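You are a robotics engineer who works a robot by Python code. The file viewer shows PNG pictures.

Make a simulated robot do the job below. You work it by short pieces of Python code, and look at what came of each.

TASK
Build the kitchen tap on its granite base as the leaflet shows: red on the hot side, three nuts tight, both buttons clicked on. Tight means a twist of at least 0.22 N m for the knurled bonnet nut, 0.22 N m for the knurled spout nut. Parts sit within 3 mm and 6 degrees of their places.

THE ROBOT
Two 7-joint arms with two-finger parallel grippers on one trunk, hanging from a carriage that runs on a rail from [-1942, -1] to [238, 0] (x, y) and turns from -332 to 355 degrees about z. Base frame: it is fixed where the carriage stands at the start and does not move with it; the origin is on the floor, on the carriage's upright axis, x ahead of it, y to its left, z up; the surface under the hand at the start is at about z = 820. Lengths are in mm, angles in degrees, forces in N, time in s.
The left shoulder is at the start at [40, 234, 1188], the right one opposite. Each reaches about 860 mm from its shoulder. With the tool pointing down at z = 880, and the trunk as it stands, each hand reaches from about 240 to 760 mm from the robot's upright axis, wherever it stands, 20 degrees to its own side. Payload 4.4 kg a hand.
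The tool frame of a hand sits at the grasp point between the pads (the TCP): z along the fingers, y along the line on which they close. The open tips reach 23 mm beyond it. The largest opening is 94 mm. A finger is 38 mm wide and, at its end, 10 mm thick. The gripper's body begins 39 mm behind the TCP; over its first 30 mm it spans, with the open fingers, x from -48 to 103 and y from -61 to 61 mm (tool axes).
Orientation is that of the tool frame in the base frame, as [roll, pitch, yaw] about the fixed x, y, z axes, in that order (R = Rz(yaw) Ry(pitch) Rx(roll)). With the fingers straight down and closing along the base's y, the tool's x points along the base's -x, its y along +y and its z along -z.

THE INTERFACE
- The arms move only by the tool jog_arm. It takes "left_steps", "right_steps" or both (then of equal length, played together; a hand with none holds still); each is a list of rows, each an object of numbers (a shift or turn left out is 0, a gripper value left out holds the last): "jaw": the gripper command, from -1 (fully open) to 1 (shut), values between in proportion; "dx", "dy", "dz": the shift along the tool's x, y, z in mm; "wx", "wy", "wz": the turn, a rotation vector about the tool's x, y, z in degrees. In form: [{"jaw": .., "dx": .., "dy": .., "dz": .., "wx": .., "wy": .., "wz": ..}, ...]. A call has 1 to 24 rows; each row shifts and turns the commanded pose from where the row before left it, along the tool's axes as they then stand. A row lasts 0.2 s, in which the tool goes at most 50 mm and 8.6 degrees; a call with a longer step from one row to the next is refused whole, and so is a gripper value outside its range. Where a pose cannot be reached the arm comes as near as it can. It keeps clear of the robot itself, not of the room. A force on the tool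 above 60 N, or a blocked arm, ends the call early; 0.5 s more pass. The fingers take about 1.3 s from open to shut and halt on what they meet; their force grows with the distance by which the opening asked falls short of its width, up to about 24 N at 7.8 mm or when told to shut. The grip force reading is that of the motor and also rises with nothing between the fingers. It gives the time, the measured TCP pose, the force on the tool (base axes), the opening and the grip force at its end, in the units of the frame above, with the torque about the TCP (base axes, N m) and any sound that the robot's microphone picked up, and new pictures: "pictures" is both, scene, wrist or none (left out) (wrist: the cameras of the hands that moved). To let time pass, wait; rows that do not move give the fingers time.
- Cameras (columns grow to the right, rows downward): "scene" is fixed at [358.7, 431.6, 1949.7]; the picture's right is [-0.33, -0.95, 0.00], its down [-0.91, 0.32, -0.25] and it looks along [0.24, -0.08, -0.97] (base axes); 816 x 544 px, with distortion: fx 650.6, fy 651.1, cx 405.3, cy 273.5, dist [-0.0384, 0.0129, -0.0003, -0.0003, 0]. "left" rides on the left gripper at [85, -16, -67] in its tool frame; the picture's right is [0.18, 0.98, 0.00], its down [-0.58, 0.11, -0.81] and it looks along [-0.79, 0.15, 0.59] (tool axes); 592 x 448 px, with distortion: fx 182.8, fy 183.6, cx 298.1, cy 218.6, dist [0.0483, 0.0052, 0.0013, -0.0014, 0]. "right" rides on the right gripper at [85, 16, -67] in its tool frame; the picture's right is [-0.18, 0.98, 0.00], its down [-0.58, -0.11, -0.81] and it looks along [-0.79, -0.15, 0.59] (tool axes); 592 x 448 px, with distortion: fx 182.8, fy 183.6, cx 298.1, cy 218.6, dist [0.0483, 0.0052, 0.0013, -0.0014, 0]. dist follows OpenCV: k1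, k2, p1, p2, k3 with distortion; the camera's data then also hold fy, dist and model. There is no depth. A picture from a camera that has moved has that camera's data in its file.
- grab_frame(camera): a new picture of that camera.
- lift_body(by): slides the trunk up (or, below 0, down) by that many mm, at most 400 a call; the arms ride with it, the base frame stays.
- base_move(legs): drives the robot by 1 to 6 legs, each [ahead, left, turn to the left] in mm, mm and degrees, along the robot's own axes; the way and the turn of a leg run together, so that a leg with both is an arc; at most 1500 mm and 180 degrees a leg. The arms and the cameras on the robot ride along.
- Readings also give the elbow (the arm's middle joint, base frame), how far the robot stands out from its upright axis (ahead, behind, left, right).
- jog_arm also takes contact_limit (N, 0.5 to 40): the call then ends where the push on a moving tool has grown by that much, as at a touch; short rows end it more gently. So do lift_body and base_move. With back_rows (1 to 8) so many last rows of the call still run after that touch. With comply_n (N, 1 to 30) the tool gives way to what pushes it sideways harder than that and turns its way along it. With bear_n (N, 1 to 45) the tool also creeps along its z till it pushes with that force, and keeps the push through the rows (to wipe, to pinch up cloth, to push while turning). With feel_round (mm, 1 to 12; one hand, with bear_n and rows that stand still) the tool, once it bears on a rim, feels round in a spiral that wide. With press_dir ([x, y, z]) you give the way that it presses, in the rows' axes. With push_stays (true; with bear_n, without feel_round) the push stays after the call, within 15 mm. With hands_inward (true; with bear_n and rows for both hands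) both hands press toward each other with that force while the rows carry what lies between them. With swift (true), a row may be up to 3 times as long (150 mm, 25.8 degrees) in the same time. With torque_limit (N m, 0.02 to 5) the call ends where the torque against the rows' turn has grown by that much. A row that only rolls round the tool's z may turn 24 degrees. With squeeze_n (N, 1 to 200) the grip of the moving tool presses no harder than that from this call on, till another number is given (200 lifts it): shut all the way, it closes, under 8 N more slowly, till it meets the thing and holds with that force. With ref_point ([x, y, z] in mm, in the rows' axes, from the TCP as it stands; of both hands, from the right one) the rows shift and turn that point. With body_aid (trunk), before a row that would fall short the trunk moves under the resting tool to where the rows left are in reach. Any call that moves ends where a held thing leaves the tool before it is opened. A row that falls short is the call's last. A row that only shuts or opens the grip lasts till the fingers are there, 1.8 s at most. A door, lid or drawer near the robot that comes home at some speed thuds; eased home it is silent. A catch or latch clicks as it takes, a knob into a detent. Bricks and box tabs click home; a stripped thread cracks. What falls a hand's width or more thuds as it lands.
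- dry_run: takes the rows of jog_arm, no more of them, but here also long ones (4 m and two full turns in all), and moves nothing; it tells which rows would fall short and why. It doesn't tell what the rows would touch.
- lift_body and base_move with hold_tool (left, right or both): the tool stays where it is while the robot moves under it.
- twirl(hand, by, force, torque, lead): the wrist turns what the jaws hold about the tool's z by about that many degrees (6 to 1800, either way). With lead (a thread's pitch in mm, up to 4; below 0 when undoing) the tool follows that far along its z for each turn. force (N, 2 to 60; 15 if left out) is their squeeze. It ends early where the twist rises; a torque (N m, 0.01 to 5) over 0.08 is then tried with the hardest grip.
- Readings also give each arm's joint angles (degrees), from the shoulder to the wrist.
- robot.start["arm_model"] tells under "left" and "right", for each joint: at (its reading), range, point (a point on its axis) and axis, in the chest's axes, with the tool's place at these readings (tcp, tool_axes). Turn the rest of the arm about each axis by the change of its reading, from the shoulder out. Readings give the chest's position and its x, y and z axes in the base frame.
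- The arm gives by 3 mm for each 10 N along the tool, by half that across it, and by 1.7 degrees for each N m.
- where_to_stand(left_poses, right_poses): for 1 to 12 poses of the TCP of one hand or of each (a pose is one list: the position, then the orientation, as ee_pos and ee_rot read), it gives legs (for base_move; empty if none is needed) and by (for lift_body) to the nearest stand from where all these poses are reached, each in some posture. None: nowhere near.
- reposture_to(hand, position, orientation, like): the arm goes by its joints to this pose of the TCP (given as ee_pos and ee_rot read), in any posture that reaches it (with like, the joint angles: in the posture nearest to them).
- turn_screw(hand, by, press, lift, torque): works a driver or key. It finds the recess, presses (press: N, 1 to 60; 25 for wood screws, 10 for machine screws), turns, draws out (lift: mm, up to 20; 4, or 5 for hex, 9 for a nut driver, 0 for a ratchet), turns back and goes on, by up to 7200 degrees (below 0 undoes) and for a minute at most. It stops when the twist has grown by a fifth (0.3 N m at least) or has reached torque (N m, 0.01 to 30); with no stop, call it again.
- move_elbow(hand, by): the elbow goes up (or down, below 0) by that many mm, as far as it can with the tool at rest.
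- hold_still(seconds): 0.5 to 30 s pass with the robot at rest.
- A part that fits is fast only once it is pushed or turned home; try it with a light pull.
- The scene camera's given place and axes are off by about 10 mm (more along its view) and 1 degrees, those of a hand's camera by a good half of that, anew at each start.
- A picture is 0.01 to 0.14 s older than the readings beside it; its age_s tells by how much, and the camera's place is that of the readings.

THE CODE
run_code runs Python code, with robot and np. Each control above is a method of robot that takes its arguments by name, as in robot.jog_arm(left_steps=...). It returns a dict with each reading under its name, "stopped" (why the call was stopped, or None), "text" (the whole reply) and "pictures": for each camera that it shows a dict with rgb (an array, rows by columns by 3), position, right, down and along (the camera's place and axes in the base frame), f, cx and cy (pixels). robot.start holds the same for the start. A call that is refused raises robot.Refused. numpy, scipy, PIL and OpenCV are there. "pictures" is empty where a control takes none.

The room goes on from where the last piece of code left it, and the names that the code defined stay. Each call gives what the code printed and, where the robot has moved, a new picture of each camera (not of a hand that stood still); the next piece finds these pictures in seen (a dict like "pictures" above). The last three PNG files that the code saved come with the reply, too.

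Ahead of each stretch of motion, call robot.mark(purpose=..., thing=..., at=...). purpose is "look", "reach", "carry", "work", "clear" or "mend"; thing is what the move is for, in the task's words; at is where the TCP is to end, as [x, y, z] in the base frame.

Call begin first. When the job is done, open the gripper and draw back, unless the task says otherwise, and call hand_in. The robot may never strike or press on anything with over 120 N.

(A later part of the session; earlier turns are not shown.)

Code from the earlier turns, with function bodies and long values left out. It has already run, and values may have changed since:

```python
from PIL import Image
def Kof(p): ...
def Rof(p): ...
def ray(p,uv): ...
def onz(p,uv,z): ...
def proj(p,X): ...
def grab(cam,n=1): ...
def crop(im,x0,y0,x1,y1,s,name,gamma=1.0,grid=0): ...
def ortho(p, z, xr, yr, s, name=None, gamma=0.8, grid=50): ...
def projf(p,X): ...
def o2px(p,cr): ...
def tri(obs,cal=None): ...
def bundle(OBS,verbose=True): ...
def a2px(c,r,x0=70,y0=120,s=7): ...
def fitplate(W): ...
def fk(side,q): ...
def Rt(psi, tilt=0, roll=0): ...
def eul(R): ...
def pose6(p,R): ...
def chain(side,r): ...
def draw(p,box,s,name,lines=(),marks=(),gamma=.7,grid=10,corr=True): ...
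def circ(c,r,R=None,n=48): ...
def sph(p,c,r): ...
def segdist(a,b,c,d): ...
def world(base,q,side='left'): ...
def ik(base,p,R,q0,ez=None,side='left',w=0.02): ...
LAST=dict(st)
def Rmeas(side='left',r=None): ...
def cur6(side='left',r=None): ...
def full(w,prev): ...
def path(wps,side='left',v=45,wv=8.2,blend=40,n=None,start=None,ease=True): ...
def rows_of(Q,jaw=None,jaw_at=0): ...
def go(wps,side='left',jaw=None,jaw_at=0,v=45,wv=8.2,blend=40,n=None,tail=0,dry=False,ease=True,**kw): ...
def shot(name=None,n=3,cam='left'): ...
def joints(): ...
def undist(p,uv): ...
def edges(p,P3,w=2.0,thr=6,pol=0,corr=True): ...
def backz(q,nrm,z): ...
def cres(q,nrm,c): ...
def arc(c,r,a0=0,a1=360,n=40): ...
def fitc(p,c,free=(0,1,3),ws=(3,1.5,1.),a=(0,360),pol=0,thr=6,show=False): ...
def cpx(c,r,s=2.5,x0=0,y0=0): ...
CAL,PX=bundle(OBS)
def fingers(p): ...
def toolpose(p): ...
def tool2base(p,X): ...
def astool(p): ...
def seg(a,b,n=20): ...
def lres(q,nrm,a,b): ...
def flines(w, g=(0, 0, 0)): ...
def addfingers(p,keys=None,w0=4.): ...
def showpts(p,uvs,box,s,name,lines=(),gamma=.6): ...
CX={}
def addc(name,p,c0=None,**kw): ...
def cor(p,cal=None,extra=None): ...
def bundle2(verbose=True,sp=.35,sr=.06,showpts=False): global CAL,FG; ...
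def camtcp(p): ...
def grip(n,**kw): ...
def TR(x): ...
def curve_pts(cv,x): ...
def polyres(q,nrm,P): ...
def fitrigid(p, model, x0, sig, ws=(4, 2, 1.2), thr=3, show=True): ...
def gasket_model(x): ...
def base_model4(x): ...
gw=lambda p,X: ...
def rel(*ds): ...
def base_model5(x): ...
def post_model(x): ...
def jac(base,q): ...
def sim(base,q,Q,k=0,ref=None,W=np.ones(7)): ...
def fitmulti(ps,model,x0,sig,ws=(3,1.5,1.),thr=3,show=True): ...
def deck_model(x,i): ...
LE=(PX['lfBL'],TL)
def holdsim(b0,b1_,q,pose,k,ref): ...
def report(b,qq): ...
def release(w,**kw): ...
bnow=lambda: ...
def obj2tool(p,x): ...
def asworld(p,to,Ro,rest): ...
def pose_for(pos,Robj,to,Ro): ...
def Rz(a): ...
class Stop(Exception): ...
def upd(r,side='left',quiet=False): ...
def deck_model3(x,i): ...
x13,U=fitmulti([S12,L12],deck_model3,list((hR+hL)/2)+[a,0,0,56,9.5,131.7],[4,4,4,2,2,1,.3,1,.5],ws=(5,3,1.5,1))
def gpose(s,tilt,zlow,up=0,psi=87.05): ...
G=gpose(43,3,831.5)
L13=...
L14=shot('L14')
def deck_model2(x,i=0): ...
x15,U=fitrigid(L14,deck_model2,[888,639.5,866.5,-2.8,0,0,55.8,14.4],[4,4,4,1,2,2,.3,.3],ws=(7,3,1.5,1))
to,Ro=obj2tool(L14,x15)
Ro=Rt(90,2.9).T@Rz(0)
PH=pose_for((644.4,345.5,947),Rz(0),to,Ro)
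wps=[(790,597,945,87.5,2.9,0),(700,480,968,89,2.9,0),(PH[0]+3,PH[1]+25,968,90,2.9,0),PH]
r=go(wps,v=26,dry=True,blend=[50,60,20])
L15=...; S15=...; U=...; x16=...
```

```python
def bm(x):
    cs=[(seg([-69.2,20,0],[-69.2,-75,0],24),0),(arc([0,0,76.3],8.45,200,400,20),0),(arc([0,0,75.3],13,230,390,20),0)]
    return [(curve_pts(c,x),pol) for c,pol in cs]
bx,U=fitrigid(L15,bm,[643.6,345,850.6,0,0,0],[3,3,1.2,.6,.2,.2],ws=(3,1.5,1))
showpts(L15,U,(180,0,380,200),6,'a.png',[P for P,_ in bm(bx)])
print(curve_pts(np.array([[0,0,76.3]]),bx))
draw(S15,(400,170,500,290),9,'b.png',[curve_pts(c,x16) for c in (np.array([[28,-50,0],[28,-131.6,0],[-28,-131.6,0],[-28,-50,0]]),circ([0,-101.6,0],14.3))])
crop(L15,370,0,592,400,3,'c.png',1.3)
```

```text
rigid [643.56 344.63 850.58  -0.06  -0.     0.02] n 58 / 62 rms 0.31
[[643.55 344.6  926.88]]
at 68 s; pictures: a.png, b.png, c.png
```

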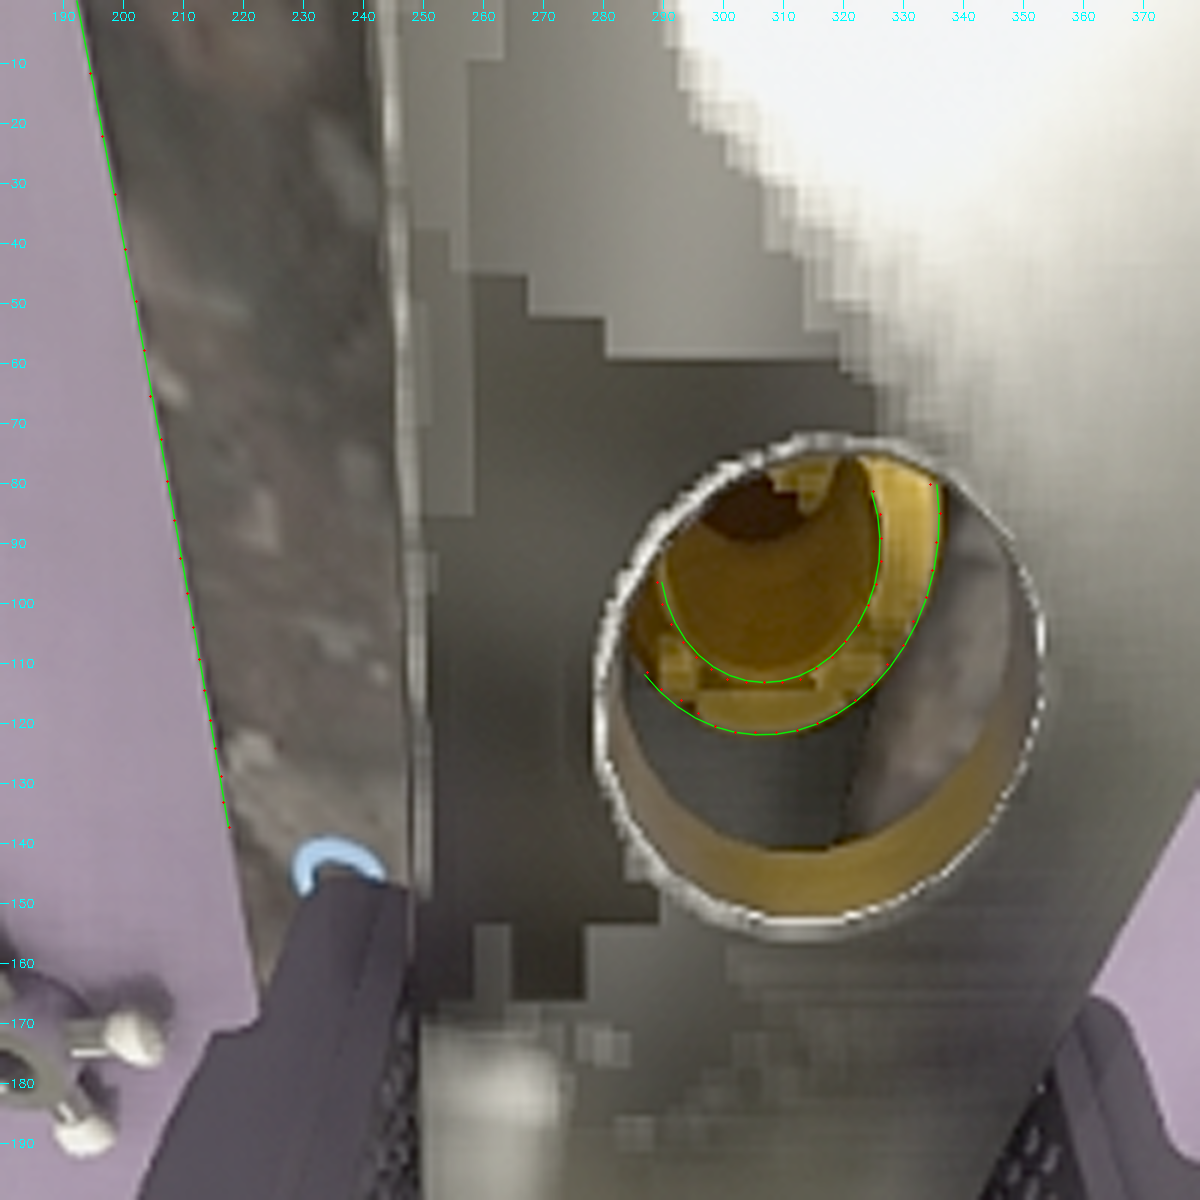

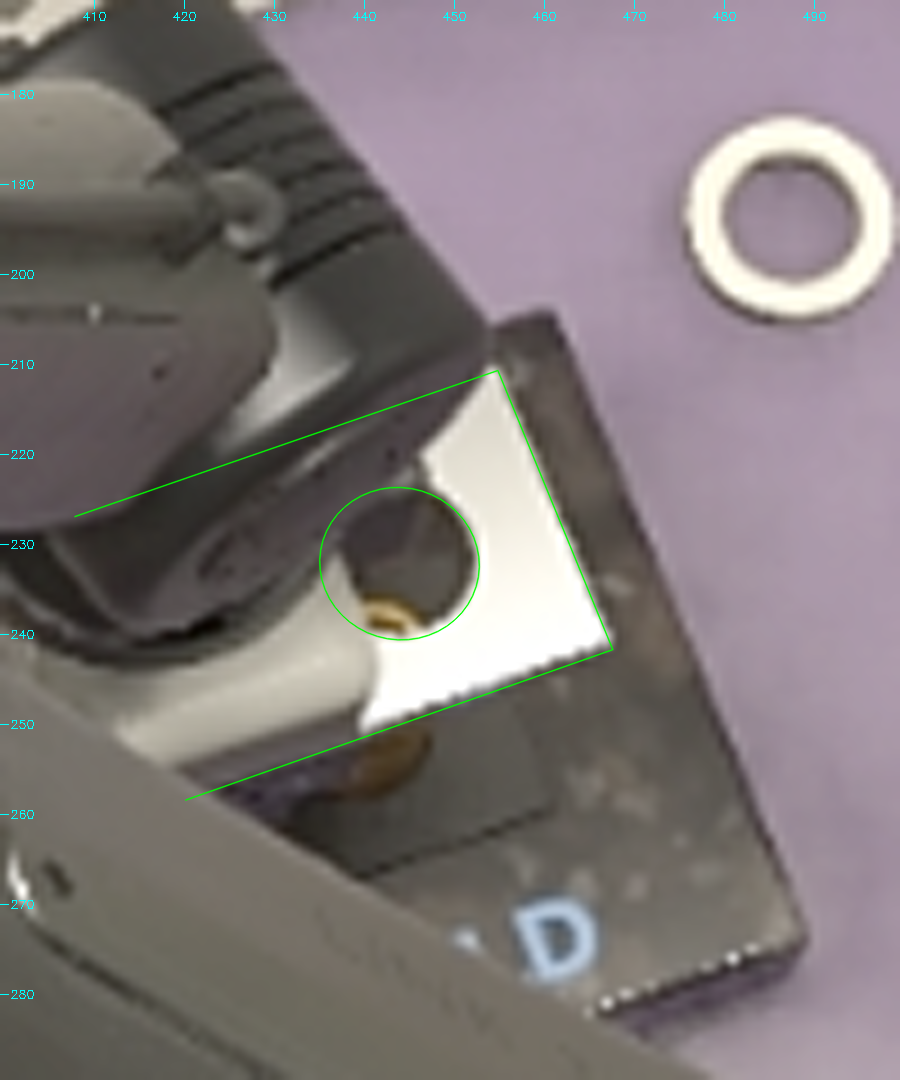

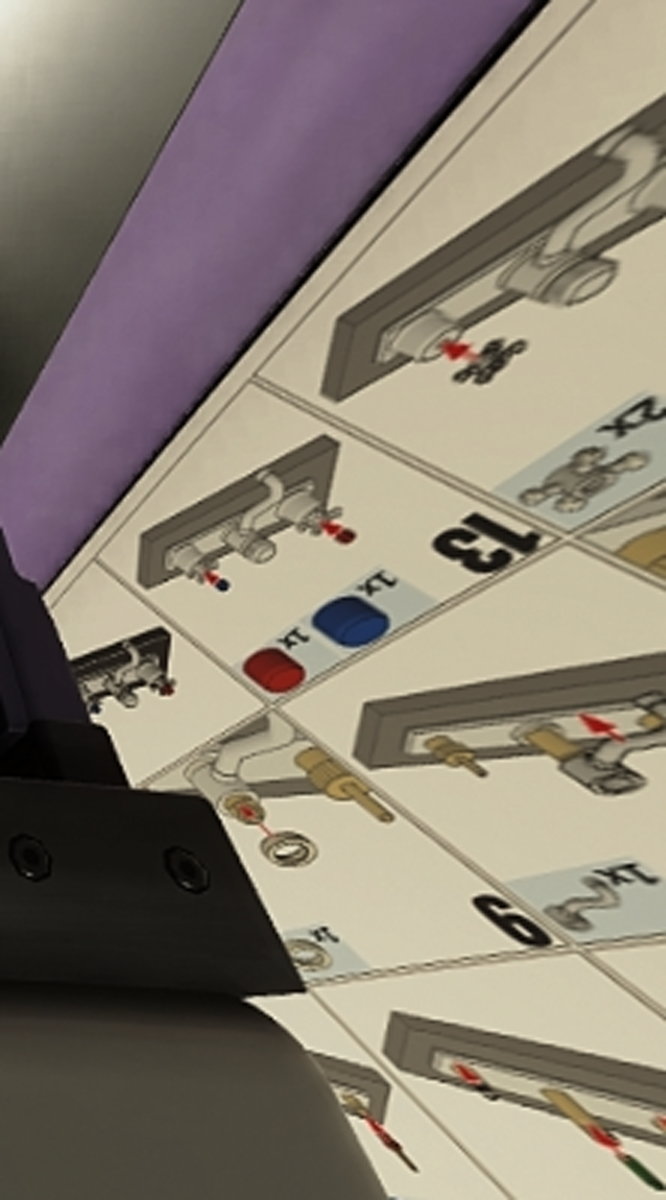

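```python
go(rel((-3.2,2.1,-4,-.45,0,0),(-3.2,2.1,-39,-.45,0,0)),v=5,blend=1,contact_limit=4,ease=False)
L16=shot('L16'); print(camtcp(L16)); S16=shot('S16',4,'scene')
to16,Ro16=obj2tool(L15,x16)
xp=asworld(L16,to16,Ro16,x16[6:]); print(xp)
def bm(x):
    cs=[(seg([-69.2,20,0],[-69.2,-55,0],24),0),(seg([69.2,20,0],[69.2,-40,0],24),0),(arc([0,0,76.3],8.45,n=30),0)]
    return [(curve_pts(c,x),pol) for c,pol in cs]
bx,U=fitrigid(L16,bm,[643.6,344.6,850.6,0,0,0],[3,3,1.2,.6,.2,.2],ws=(4,1.5,1))
showpts(L16,U,(160,0,460,270),4,'a.png',[P for P,_ in bm(bx)]+[P for P,_ in deck_model2(xp)])
draw(S16,(420,215,480,275),14,'b.png',[curve_pts(c,xp) for c in (np.array([[28,-50,0],[28,-131.6,0],[-28,-131.6,0],[-28,-50,0]]),circ([0,-101.6,0],14.3))]+[circ(CX['cold_i'][:3],10.4)])
```

```text
t 69.6 [643.4  303.1  945.7   89.79   3.    -0.1 ] F [0.0, 0.0, -2.9] T [-0.14, 0.02, 0.04] w 55.6 gf 24.2 | stop: stopped in row 5 (left hand): the force on the tool changed by as much as was asked; the commanded pose now lies on the row's line, as far along as the tool got | left joints allow a turn about the tool's z of: [170.0, -190.0] ; stopped in row 5 (left hand): the force on the tool changed by as much as was asked; the commanded pose now lies on the row's line, as far along as the tool got
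[644.51 301.37 946.15  89.87   3.15   0.  ]
[644.19 346.3  938.42   0.12  -0.27   0.73  54.62  14.39]
rigid [644.23 346.32 856.9    0.07  -1.65  -0.04] n 49 / 57 rms 0.22
at 70 s; pictures: scene, left, a.png, b.png
```

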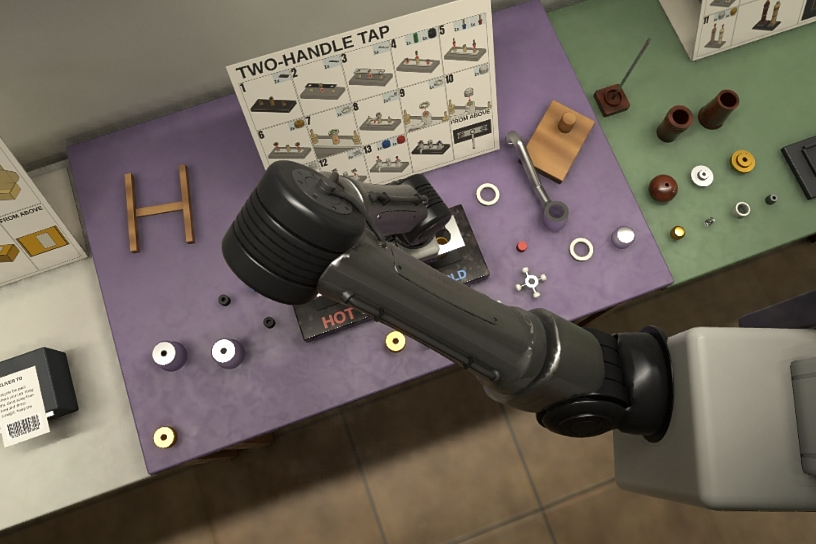

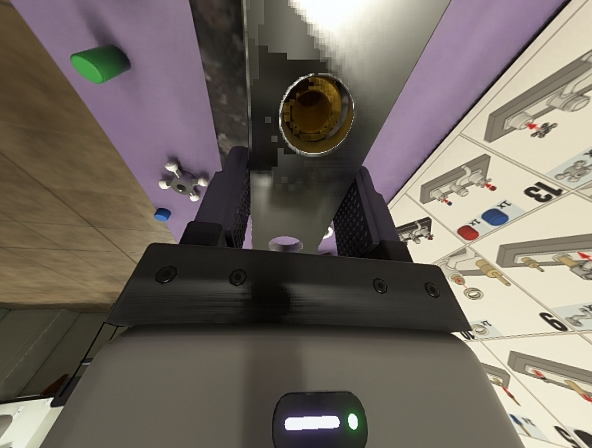

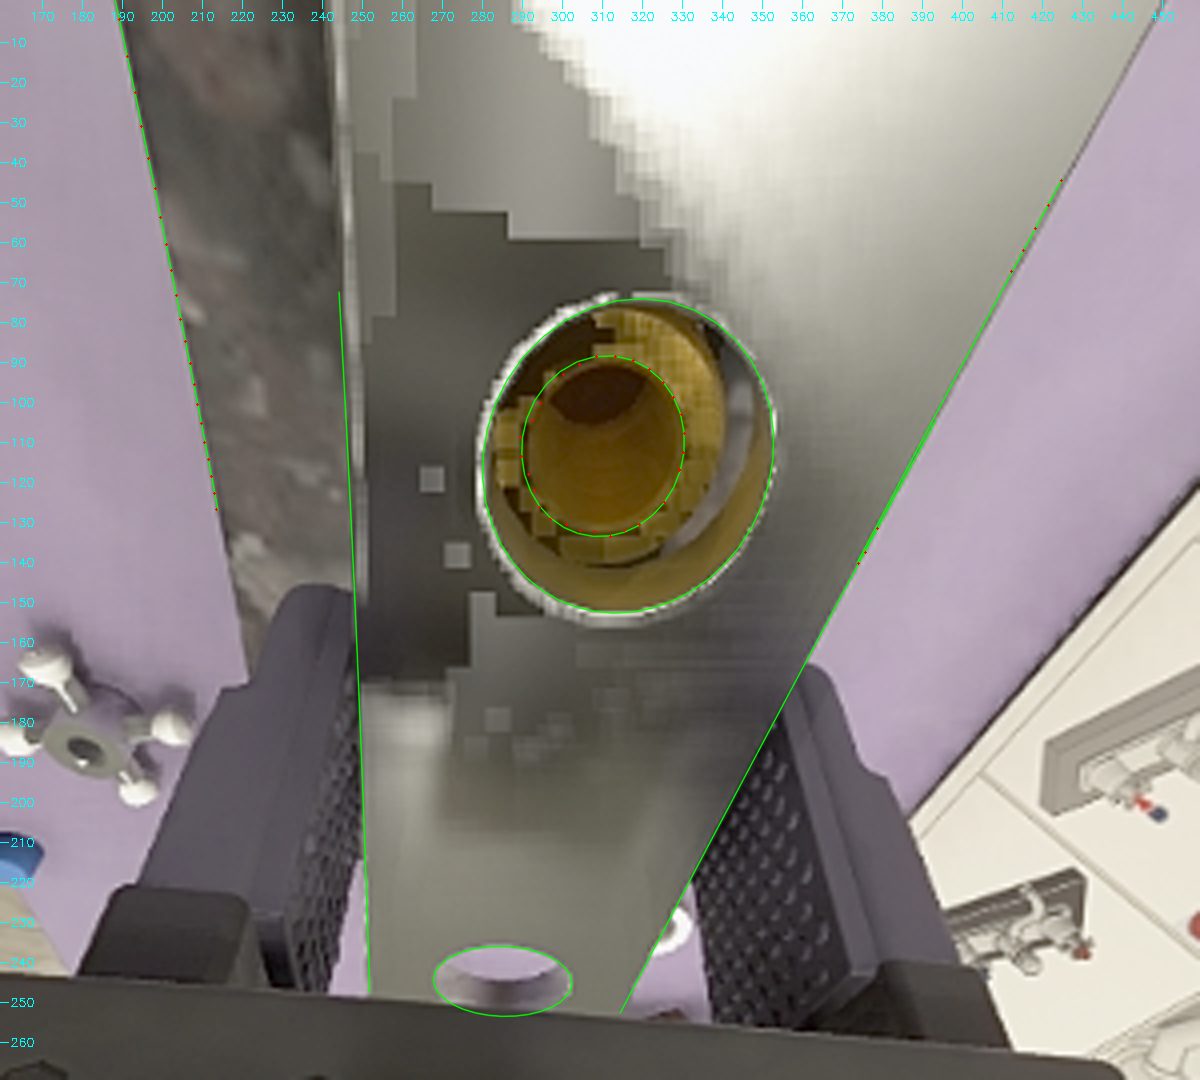

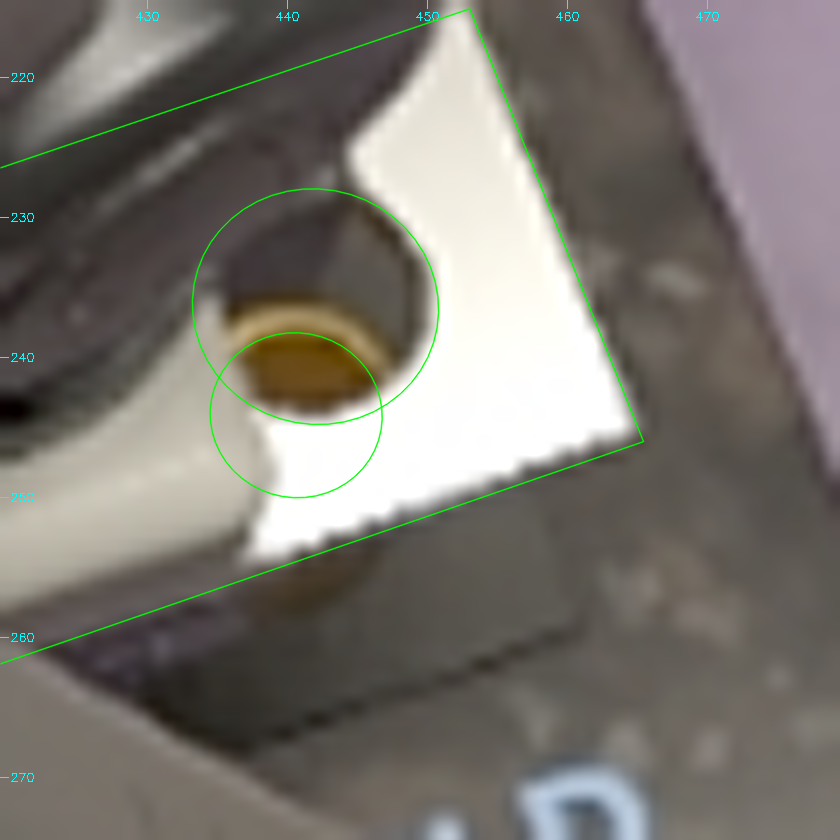

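```python
cp,u1=fitc(L16,[643,346,927.5,12.6],ws=(3,1.5,1),a=(250,460),show=True,thr=4)
ci,u3=fitc(L16,[643,346,927.5,8.4],ws=(3,1.5,1),show=True,thr=4)
ch,u2=fitc(L16,[644.2,346.3,928.4,14.2],ws=(2.5,1.5,1),a=(200,380),show=True,thr=4)
showpts(L16,[u1,u2,u3],(265,60,365,165),10,'a.png',[circ(c[:3],c[3]) for c in(cp,ci,ch)])
```

```text
fit [642.31 344.99 927.5   13.6 ] n 34 / 35 rms 0.33
fit [642.57 345.21 927.5    9.05] n 22 / 28 rms 0.29
fit [644.41 346.02 928.4   14.11] n 38 / 39 rms 0.19
at 70 s; pictures: a.png
```

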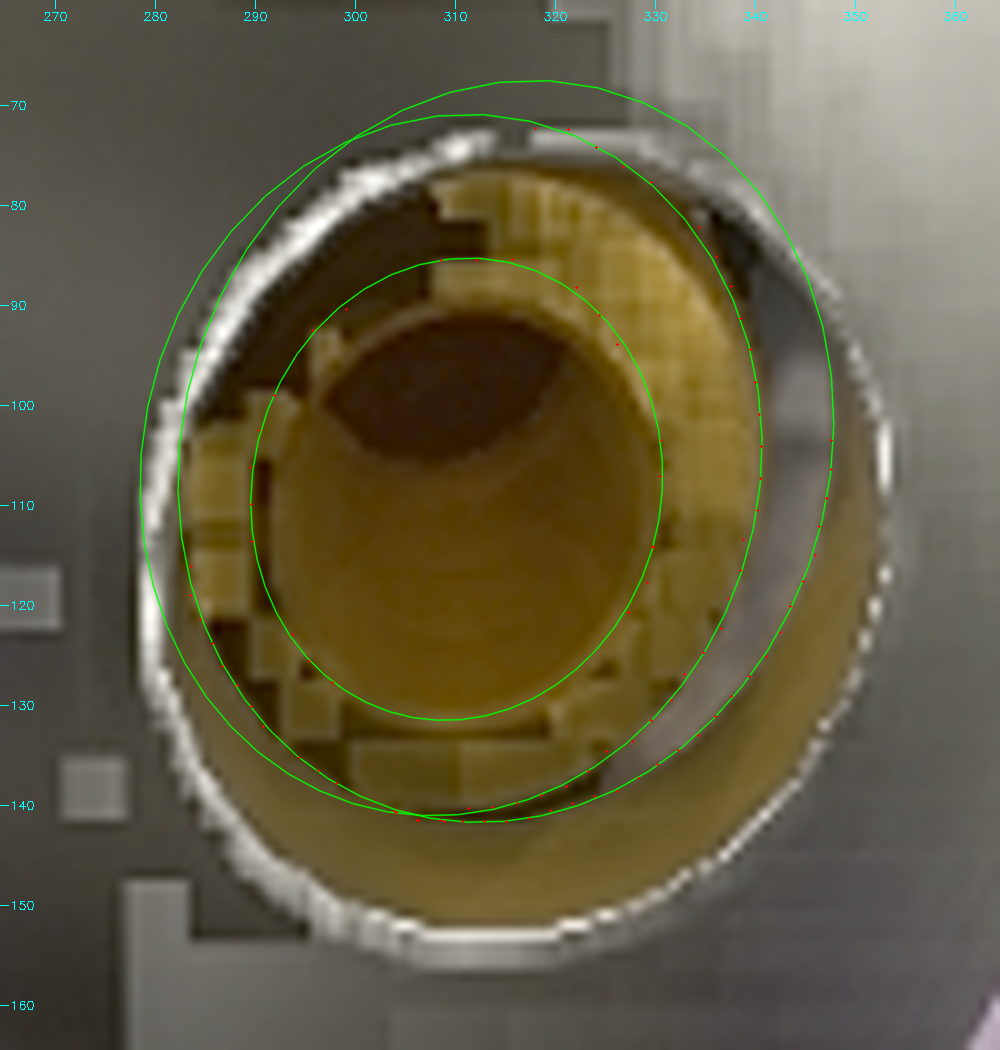

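```python
go(rel((-1.8,-.9,.3,-.1,0,0),(-1.8,-.9,-29,-.1,0,0)),v=4,blend=.2,contact_limit=4,ease=False); joints()
L17=shot('L17'); print(camtcp(L17)); S17=shot('S17',4,'scene')
xp=asworld(L17,to16,Ro16,x16[6:]); print(xp)
def bm(x):
    cs=[(seg([-69.2,20,0],[-69.2,-45,0],24),0),(seg([69.2,15,0],[69.2,-25,0],24),0),(arc([0,0,76.3],8.45,n=30),0)]
    return [(curve_pts(c,x),pol) for c,pol in cs]
bx,U=fitrigid(L17,bm,[xp[0],xp[1],851.6,0,0,0],[3,3,1.2,.6,.2,.2],ws=(4,1.5,1))
showpts(L17,U,(160,0,460,270),4,'a.png',[P for P,_ in bm(bx)]+[P for P,_ in deck_model2(xp)])
draw(S17,(420,215,480,275),14,'b.png',[curve_pts(c,xp) for c in (np.array([[28,-50,0],[28,-131.6,0],[-28,-131.6,0],[-28,-50,0]]),circ([0,-101.6,0],14.3))]+[circ(CX['cold_i'][:3],10.4)])
```

```text
t 70.7 [643.6  303.   944.9   89.89   3.1   -0.2 ] F [0.6, -1.2, -2.7] T [-0.14, 0.0, -0.02] w 55.6 gf 24.3 | stop: stopped in row 3 (left hand): the force on the tool changed by as much as was asked; the commanded pose now lies on the row's line, as far along as the tool got | left joints allow a turn about the tool's z of: [170.0, -190.0] ; stopped in row 3 (left hand): the force on the tool changed by as much as was asked; the commanded pose now lies on the row's line, as far along as the tool got
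[-22.1, 127.7, -23.3, 138.1, 78.3, -35.1, -14.4] elbow [566.2, 444.9, 1383.8] chest [233.2, 0.1, 1192.7] [229.5, -0.8, -21.0]
[643.63 302.68 945.96  89.81   3.1   -0.08]
[643.37 347.61 938.18   0.06  -0.35   0.68  54.62  14.39]
rigid [644.69 347.58 856.04   0.01  -1.43  -0.01] n 59 / 63 rms 0.30
at 71 s; pictures: scene, a.png, b.png
```

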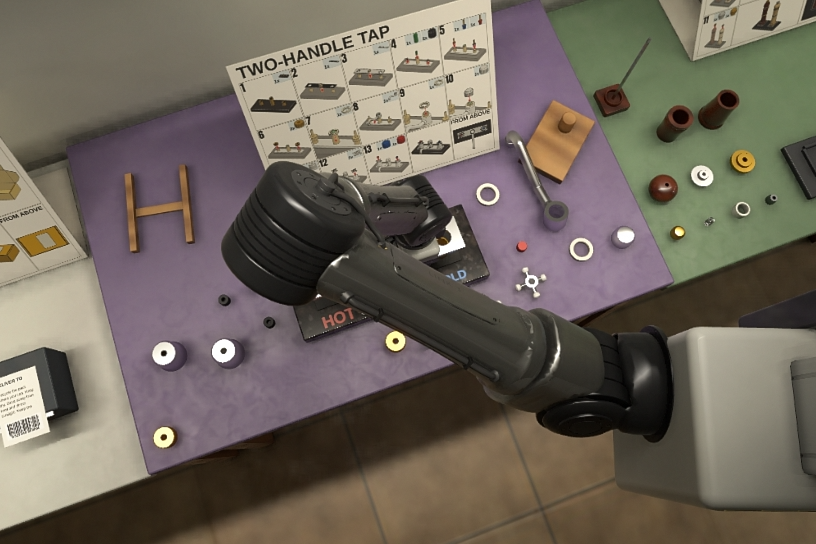

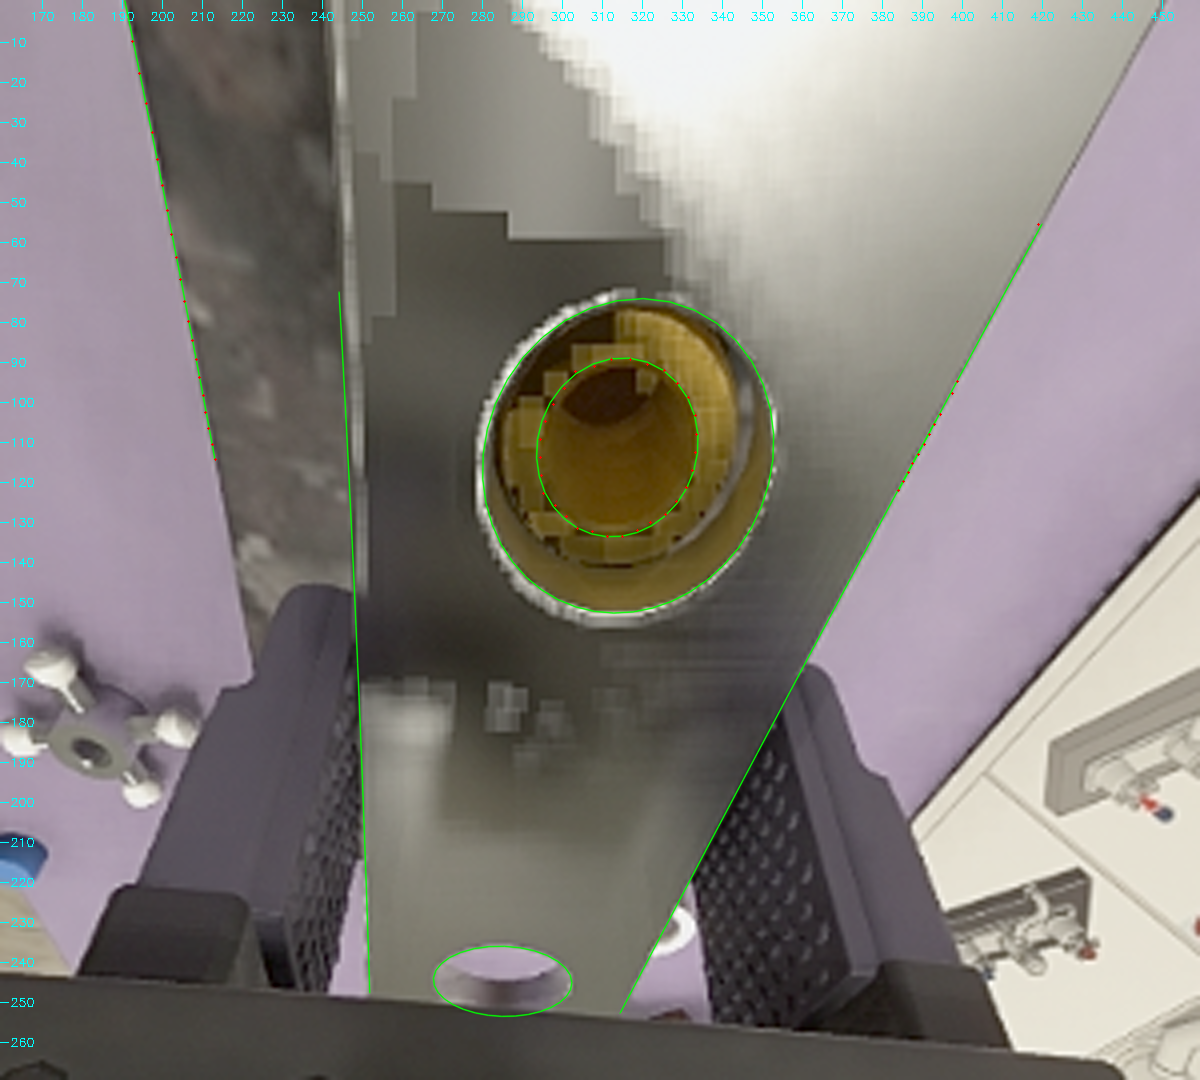

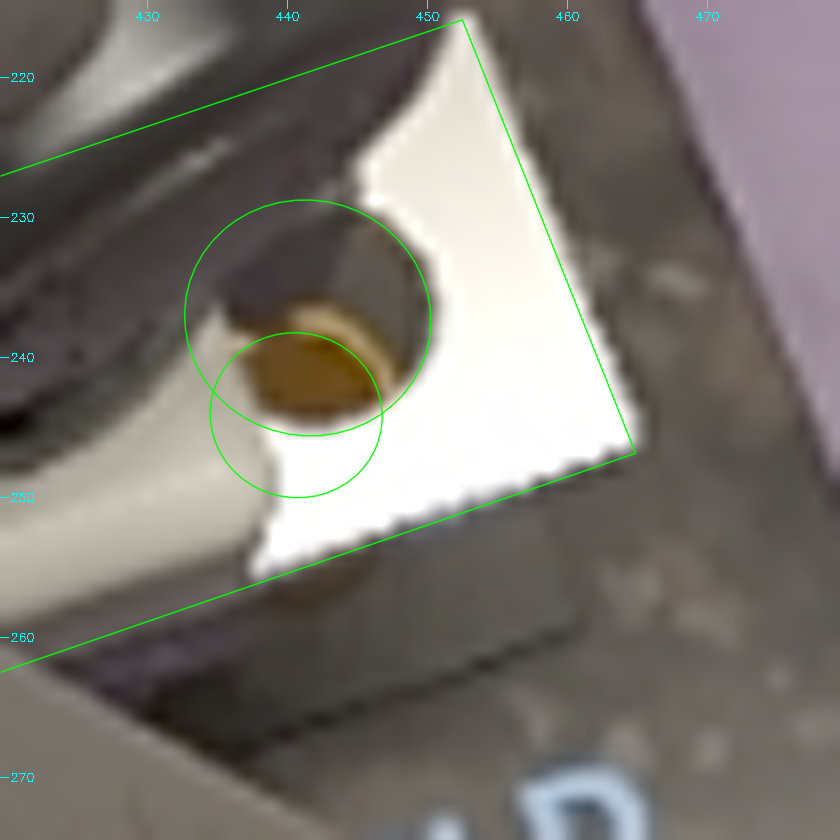

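```python
draw(L13,(0,240,140,370),8,'a.png',[circ(list(CX[n][:2])+[CX[n][2]+dz],13) for n in('mid_i','hot_i') for dz in (0,-9)],gamma=.6)
a=crop(L16,270,65,360,160,8,None,.5,10); b=crop(L17,270,65,360,160,8,None,.5,10); Image.fromarray(np.hstack([a,b])).save('b.png')
for p in (L16,L17):
    xq=asworld(p,to16,Ro16,x16[6:])
    cp,u1=fitc(p,[643,346,927.5,13.2],ws=(3,1.5,1),a=(230,400),show=True,thr=4)
    ch,u2=fitc(p,[xq[0],xq[1],xq[2]-10,14.2],ws=(2,1.5,1),a=(200,380),show=True,thr=4)
    def em(x): return [(curve_pts(seg([-69.2,20,0],[-69.2,-55,0],24),x),0)]
    fitrigid(p,em,[643.5,345.5,850.6,0,0,0],[3,.01,.01,.6,.01,.01],ws=(4,1.5,1))
def em(x): return [(curve_pts(seg([-69.2,20,0],[-69.2,-55,0],24),x),0)]
_=fitrigid(L15,em,[643.5,345.5,850.6,0,0,0],[3,.01,.01,.6,.01,.01],ws=(4,1.5,1))
```

```text
fit [643.22 344.71 927.5   12.82] n 34 / 38 rms 0.28
fit [644.4  346.03 928.42  14.11] n 38 / 39 rms 0.19
rigid [642.79 345.5  850.6   -0.03   0.    -0.  ] n 21 / 21 rms 0.10
fit [643.6  346.07 927.5   12.76] n 38 / 39 rms 0.25
fit [643.43 348.08 928.18  14.33] n 33 / 39 rms 0.36
rigid [643.44 345.5  850.6   -0.03   0.    -0.  ] n 21 / 21 rms 0.14
rigid [643.6  345.5  850.6   -0.08  -0.    -0.  ] n 19 / 19 rms 0.15
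at 71 s; pictures: a.png, b.png
```

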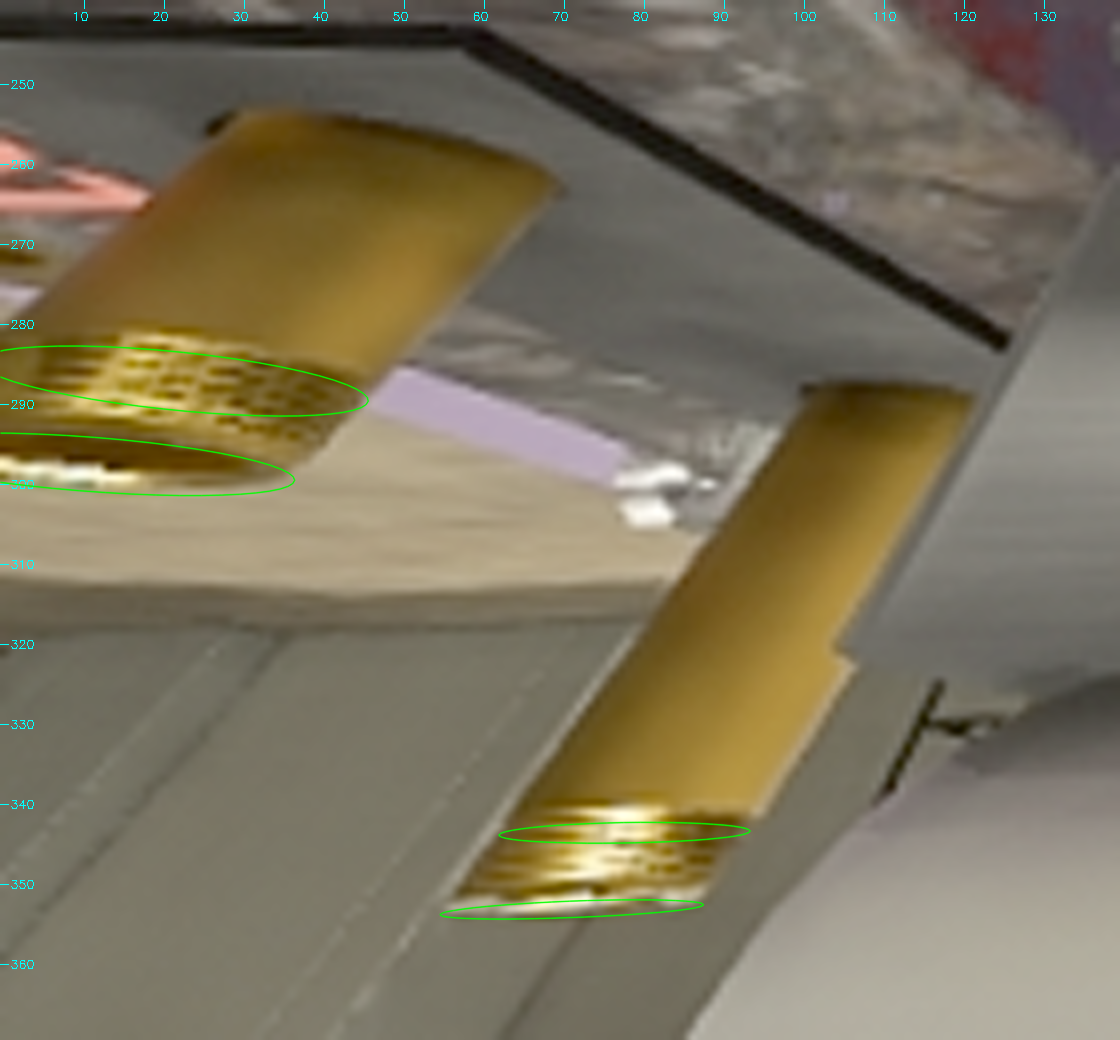

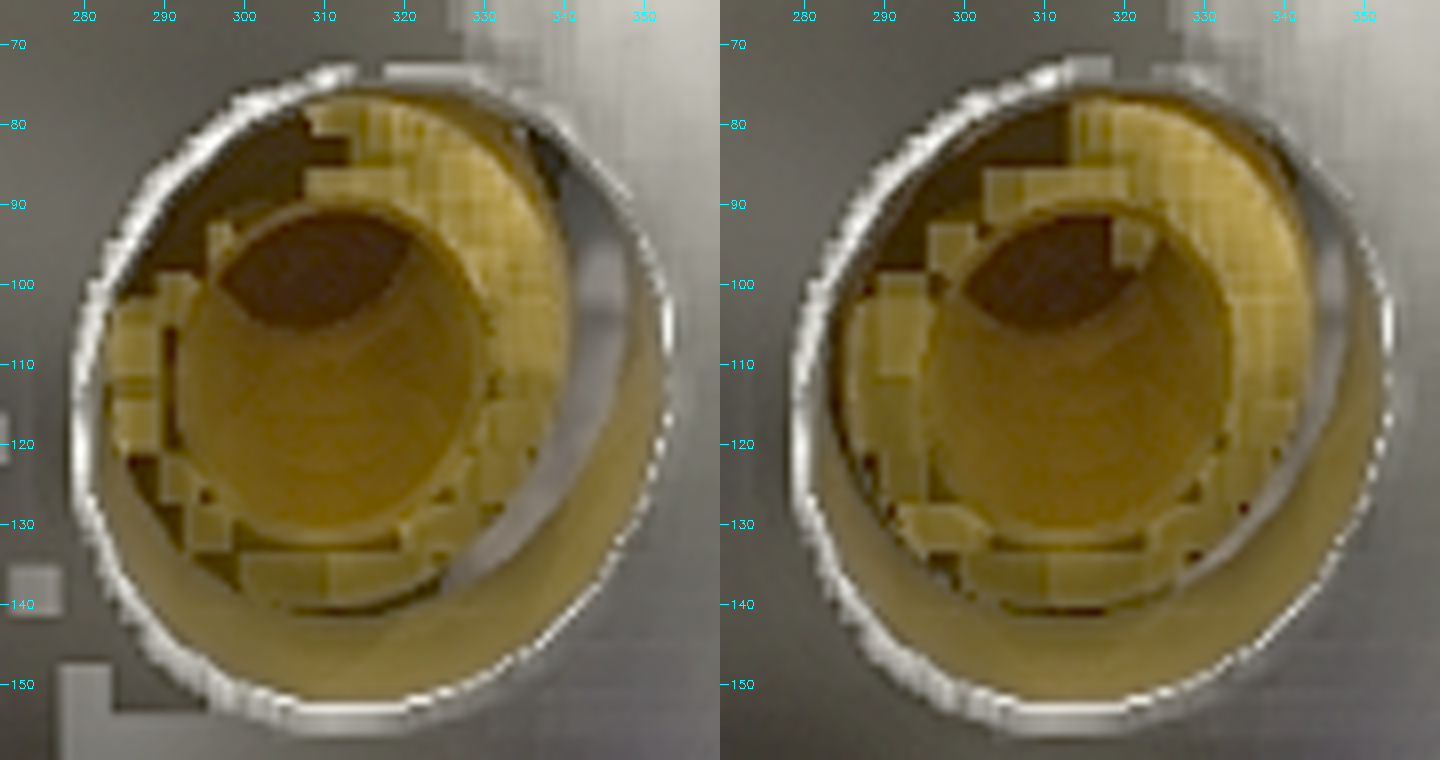

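```python
go(rel((0,-1.3,.5,0,0,0),(0,-1.3,-28,0,0,0)),v=3,blend=.2,contact_limit=4,ease=False); joints()
L18=shot('L18'); print(camtcp(L18)); S18=shot('S18',4,'scene')
xp=asworld(L18,to16,Ro16,x16[6:]); print(xp)
_=fitrigid(L18,lambda x:[(curve_pts(seg([-69.2,20,0],[-69.2,-45,0],24),x),0)],[643.5,345.5,850.6,0,0,0],[3,.01,.01,.6,.01,.01],ws=(4,1.5,1))
draw(L18,(160,0,460,270),4,'a.png',[P for P,_ in deck_model2(xp)])
draw(S18,(420,215,480,275),14,'b.png',[curve_pts(c,xp) for c in (np.array([[28,-50,0],[28,-131.6,0],[-28,-131.6,0],[-28,-50,0]]),circ([0,-101.6,0],14.3))]+[circ(CX['cold_i'][:3],10.4)])
```

```text
t 73.1 [642.4  298.8  915.5   89.89   3.1   -0.2 ] F [0.4, 1.6, -3.1] T [-0.11, -0.04, 0.0] w 55.6 gf 23.8 | stop: None | left joints allow a turn about the tool's z of: [200.0, -190.0]
[-28.0, 123.1, -19.5, 136.5, 71.7, -37.6, -9.7] elbow [580.3, 459.5, 1352.5] chest [233.2, 0.4, 1192.7] [229.5, -0.8, -21.0]
[643.45 300.39 917.02  89.82   3.26  -0.08]
[643.18 345.34 909.37   0.07  -0.35   0.85  54.62  14.39]
rigid [643.42 345.5  850.6    0.04   0.     0.  ] n 21 / 21 rms 0.13
at 73 s; pictures: scene, left, a.png, b.png
```

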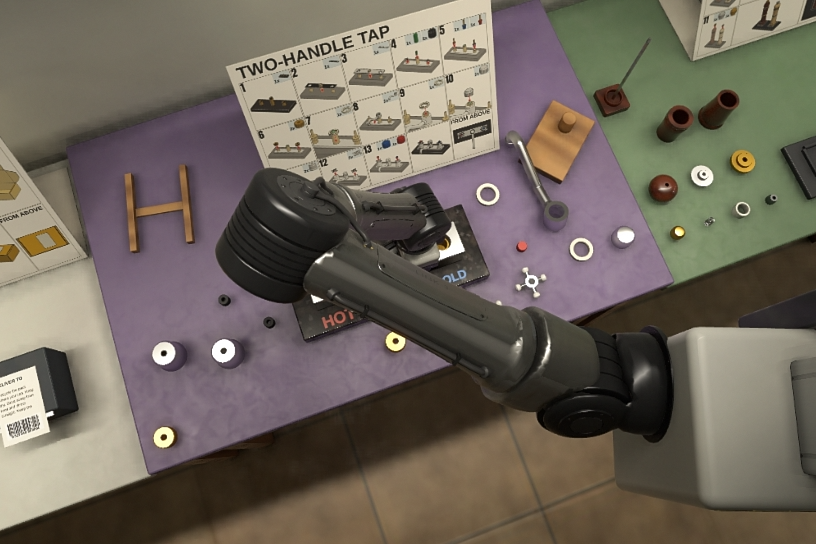

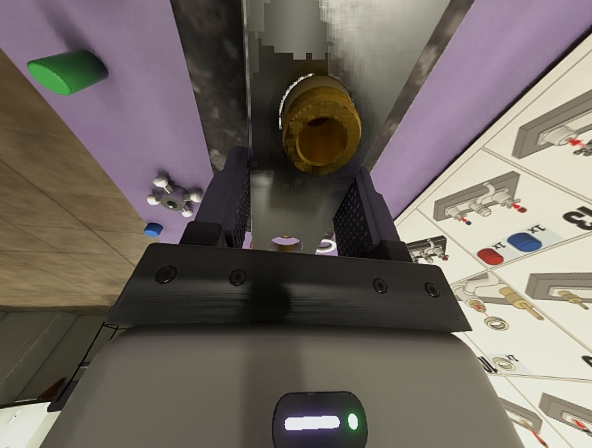

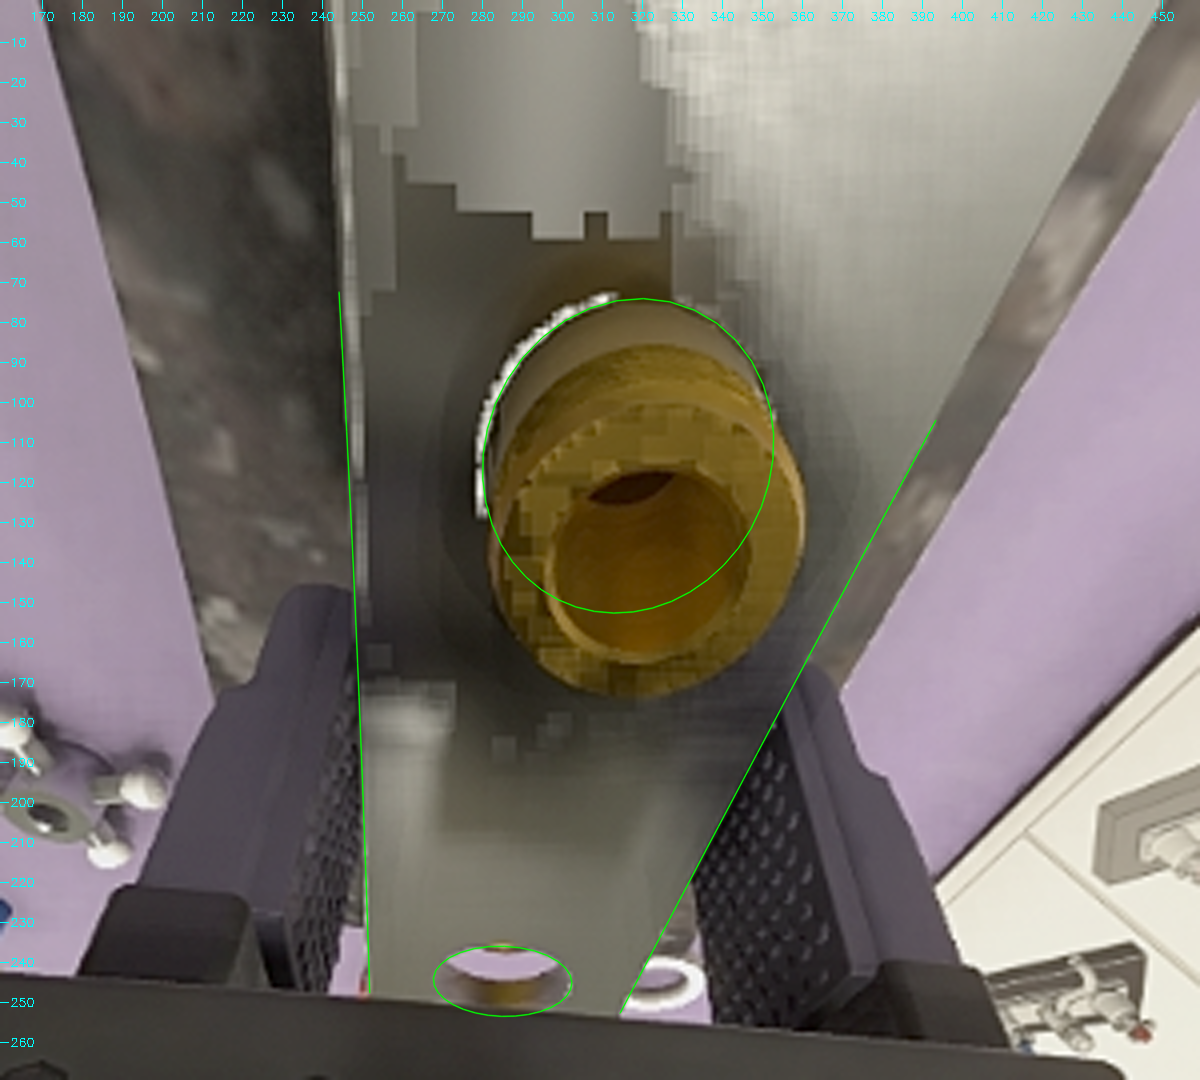

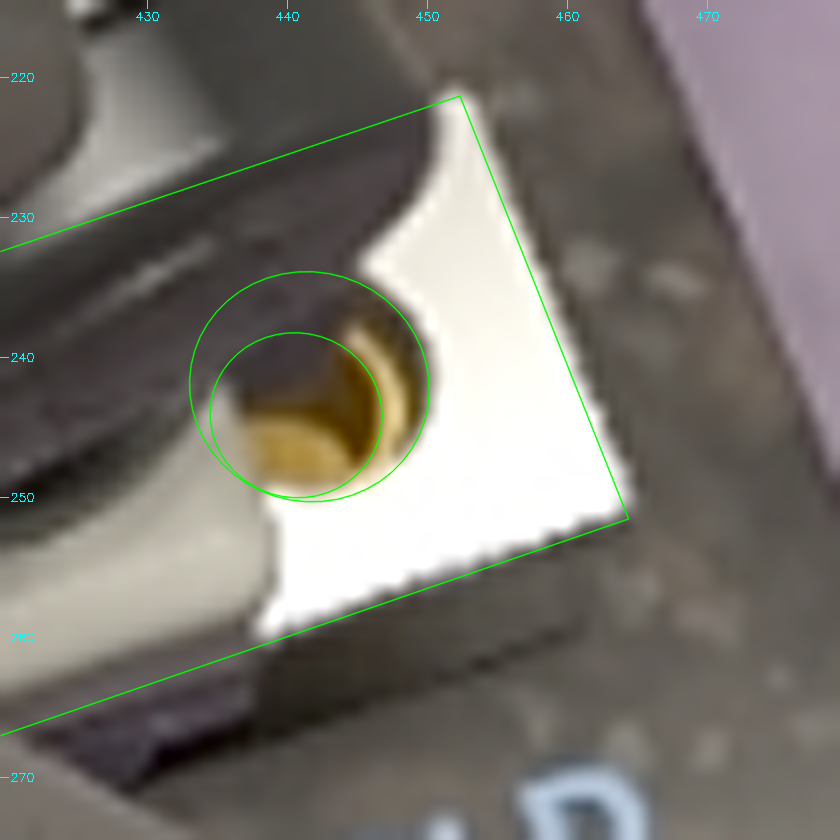

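```python
go(rel((0.2,.8,-3,0,0,0),(0.2,.8,-41,0,0,0)),v=4.5,blend=.2,contact_limit=5,ease=False); joints()
L19=shot('L19'); print(camtcp(L19)); crop(L19,160,0,460,270,4,'a.png',.6,20)
```

```text
t 75.8 [643.2  300.8  879.7   89.89   3.1   -0.2 ] F [-0.5, 0.2, -3.8] T [-0.09, 0.02, 0.0] w 55.7 gf 24.2 | stop: stopped in row 10 (left hand): the force on the tool changed by as much as was asked; the commanded pose now lies on the row's line, as far along as the tool got | left joints allow a turn about the tool's z of: [220.0, -190.0] ; stopped in row 10 (left hand): the force on the tool changed by as much as was asked; the commanded pose now lies on the row's line, as far along as the tool got
[-36.0, 117.3, -14.3, 133.7, 64.9, -40.2, -6.6] elbow [593.2, 474.4, 1308.4] chest [233.3, 0.3, 1192.6] [229.5, -0.8, -21.0]
[643.16 300.81 880.04  89.8    3.04  -0.12]
at 76 s; pictures: scene, left, a.png
```

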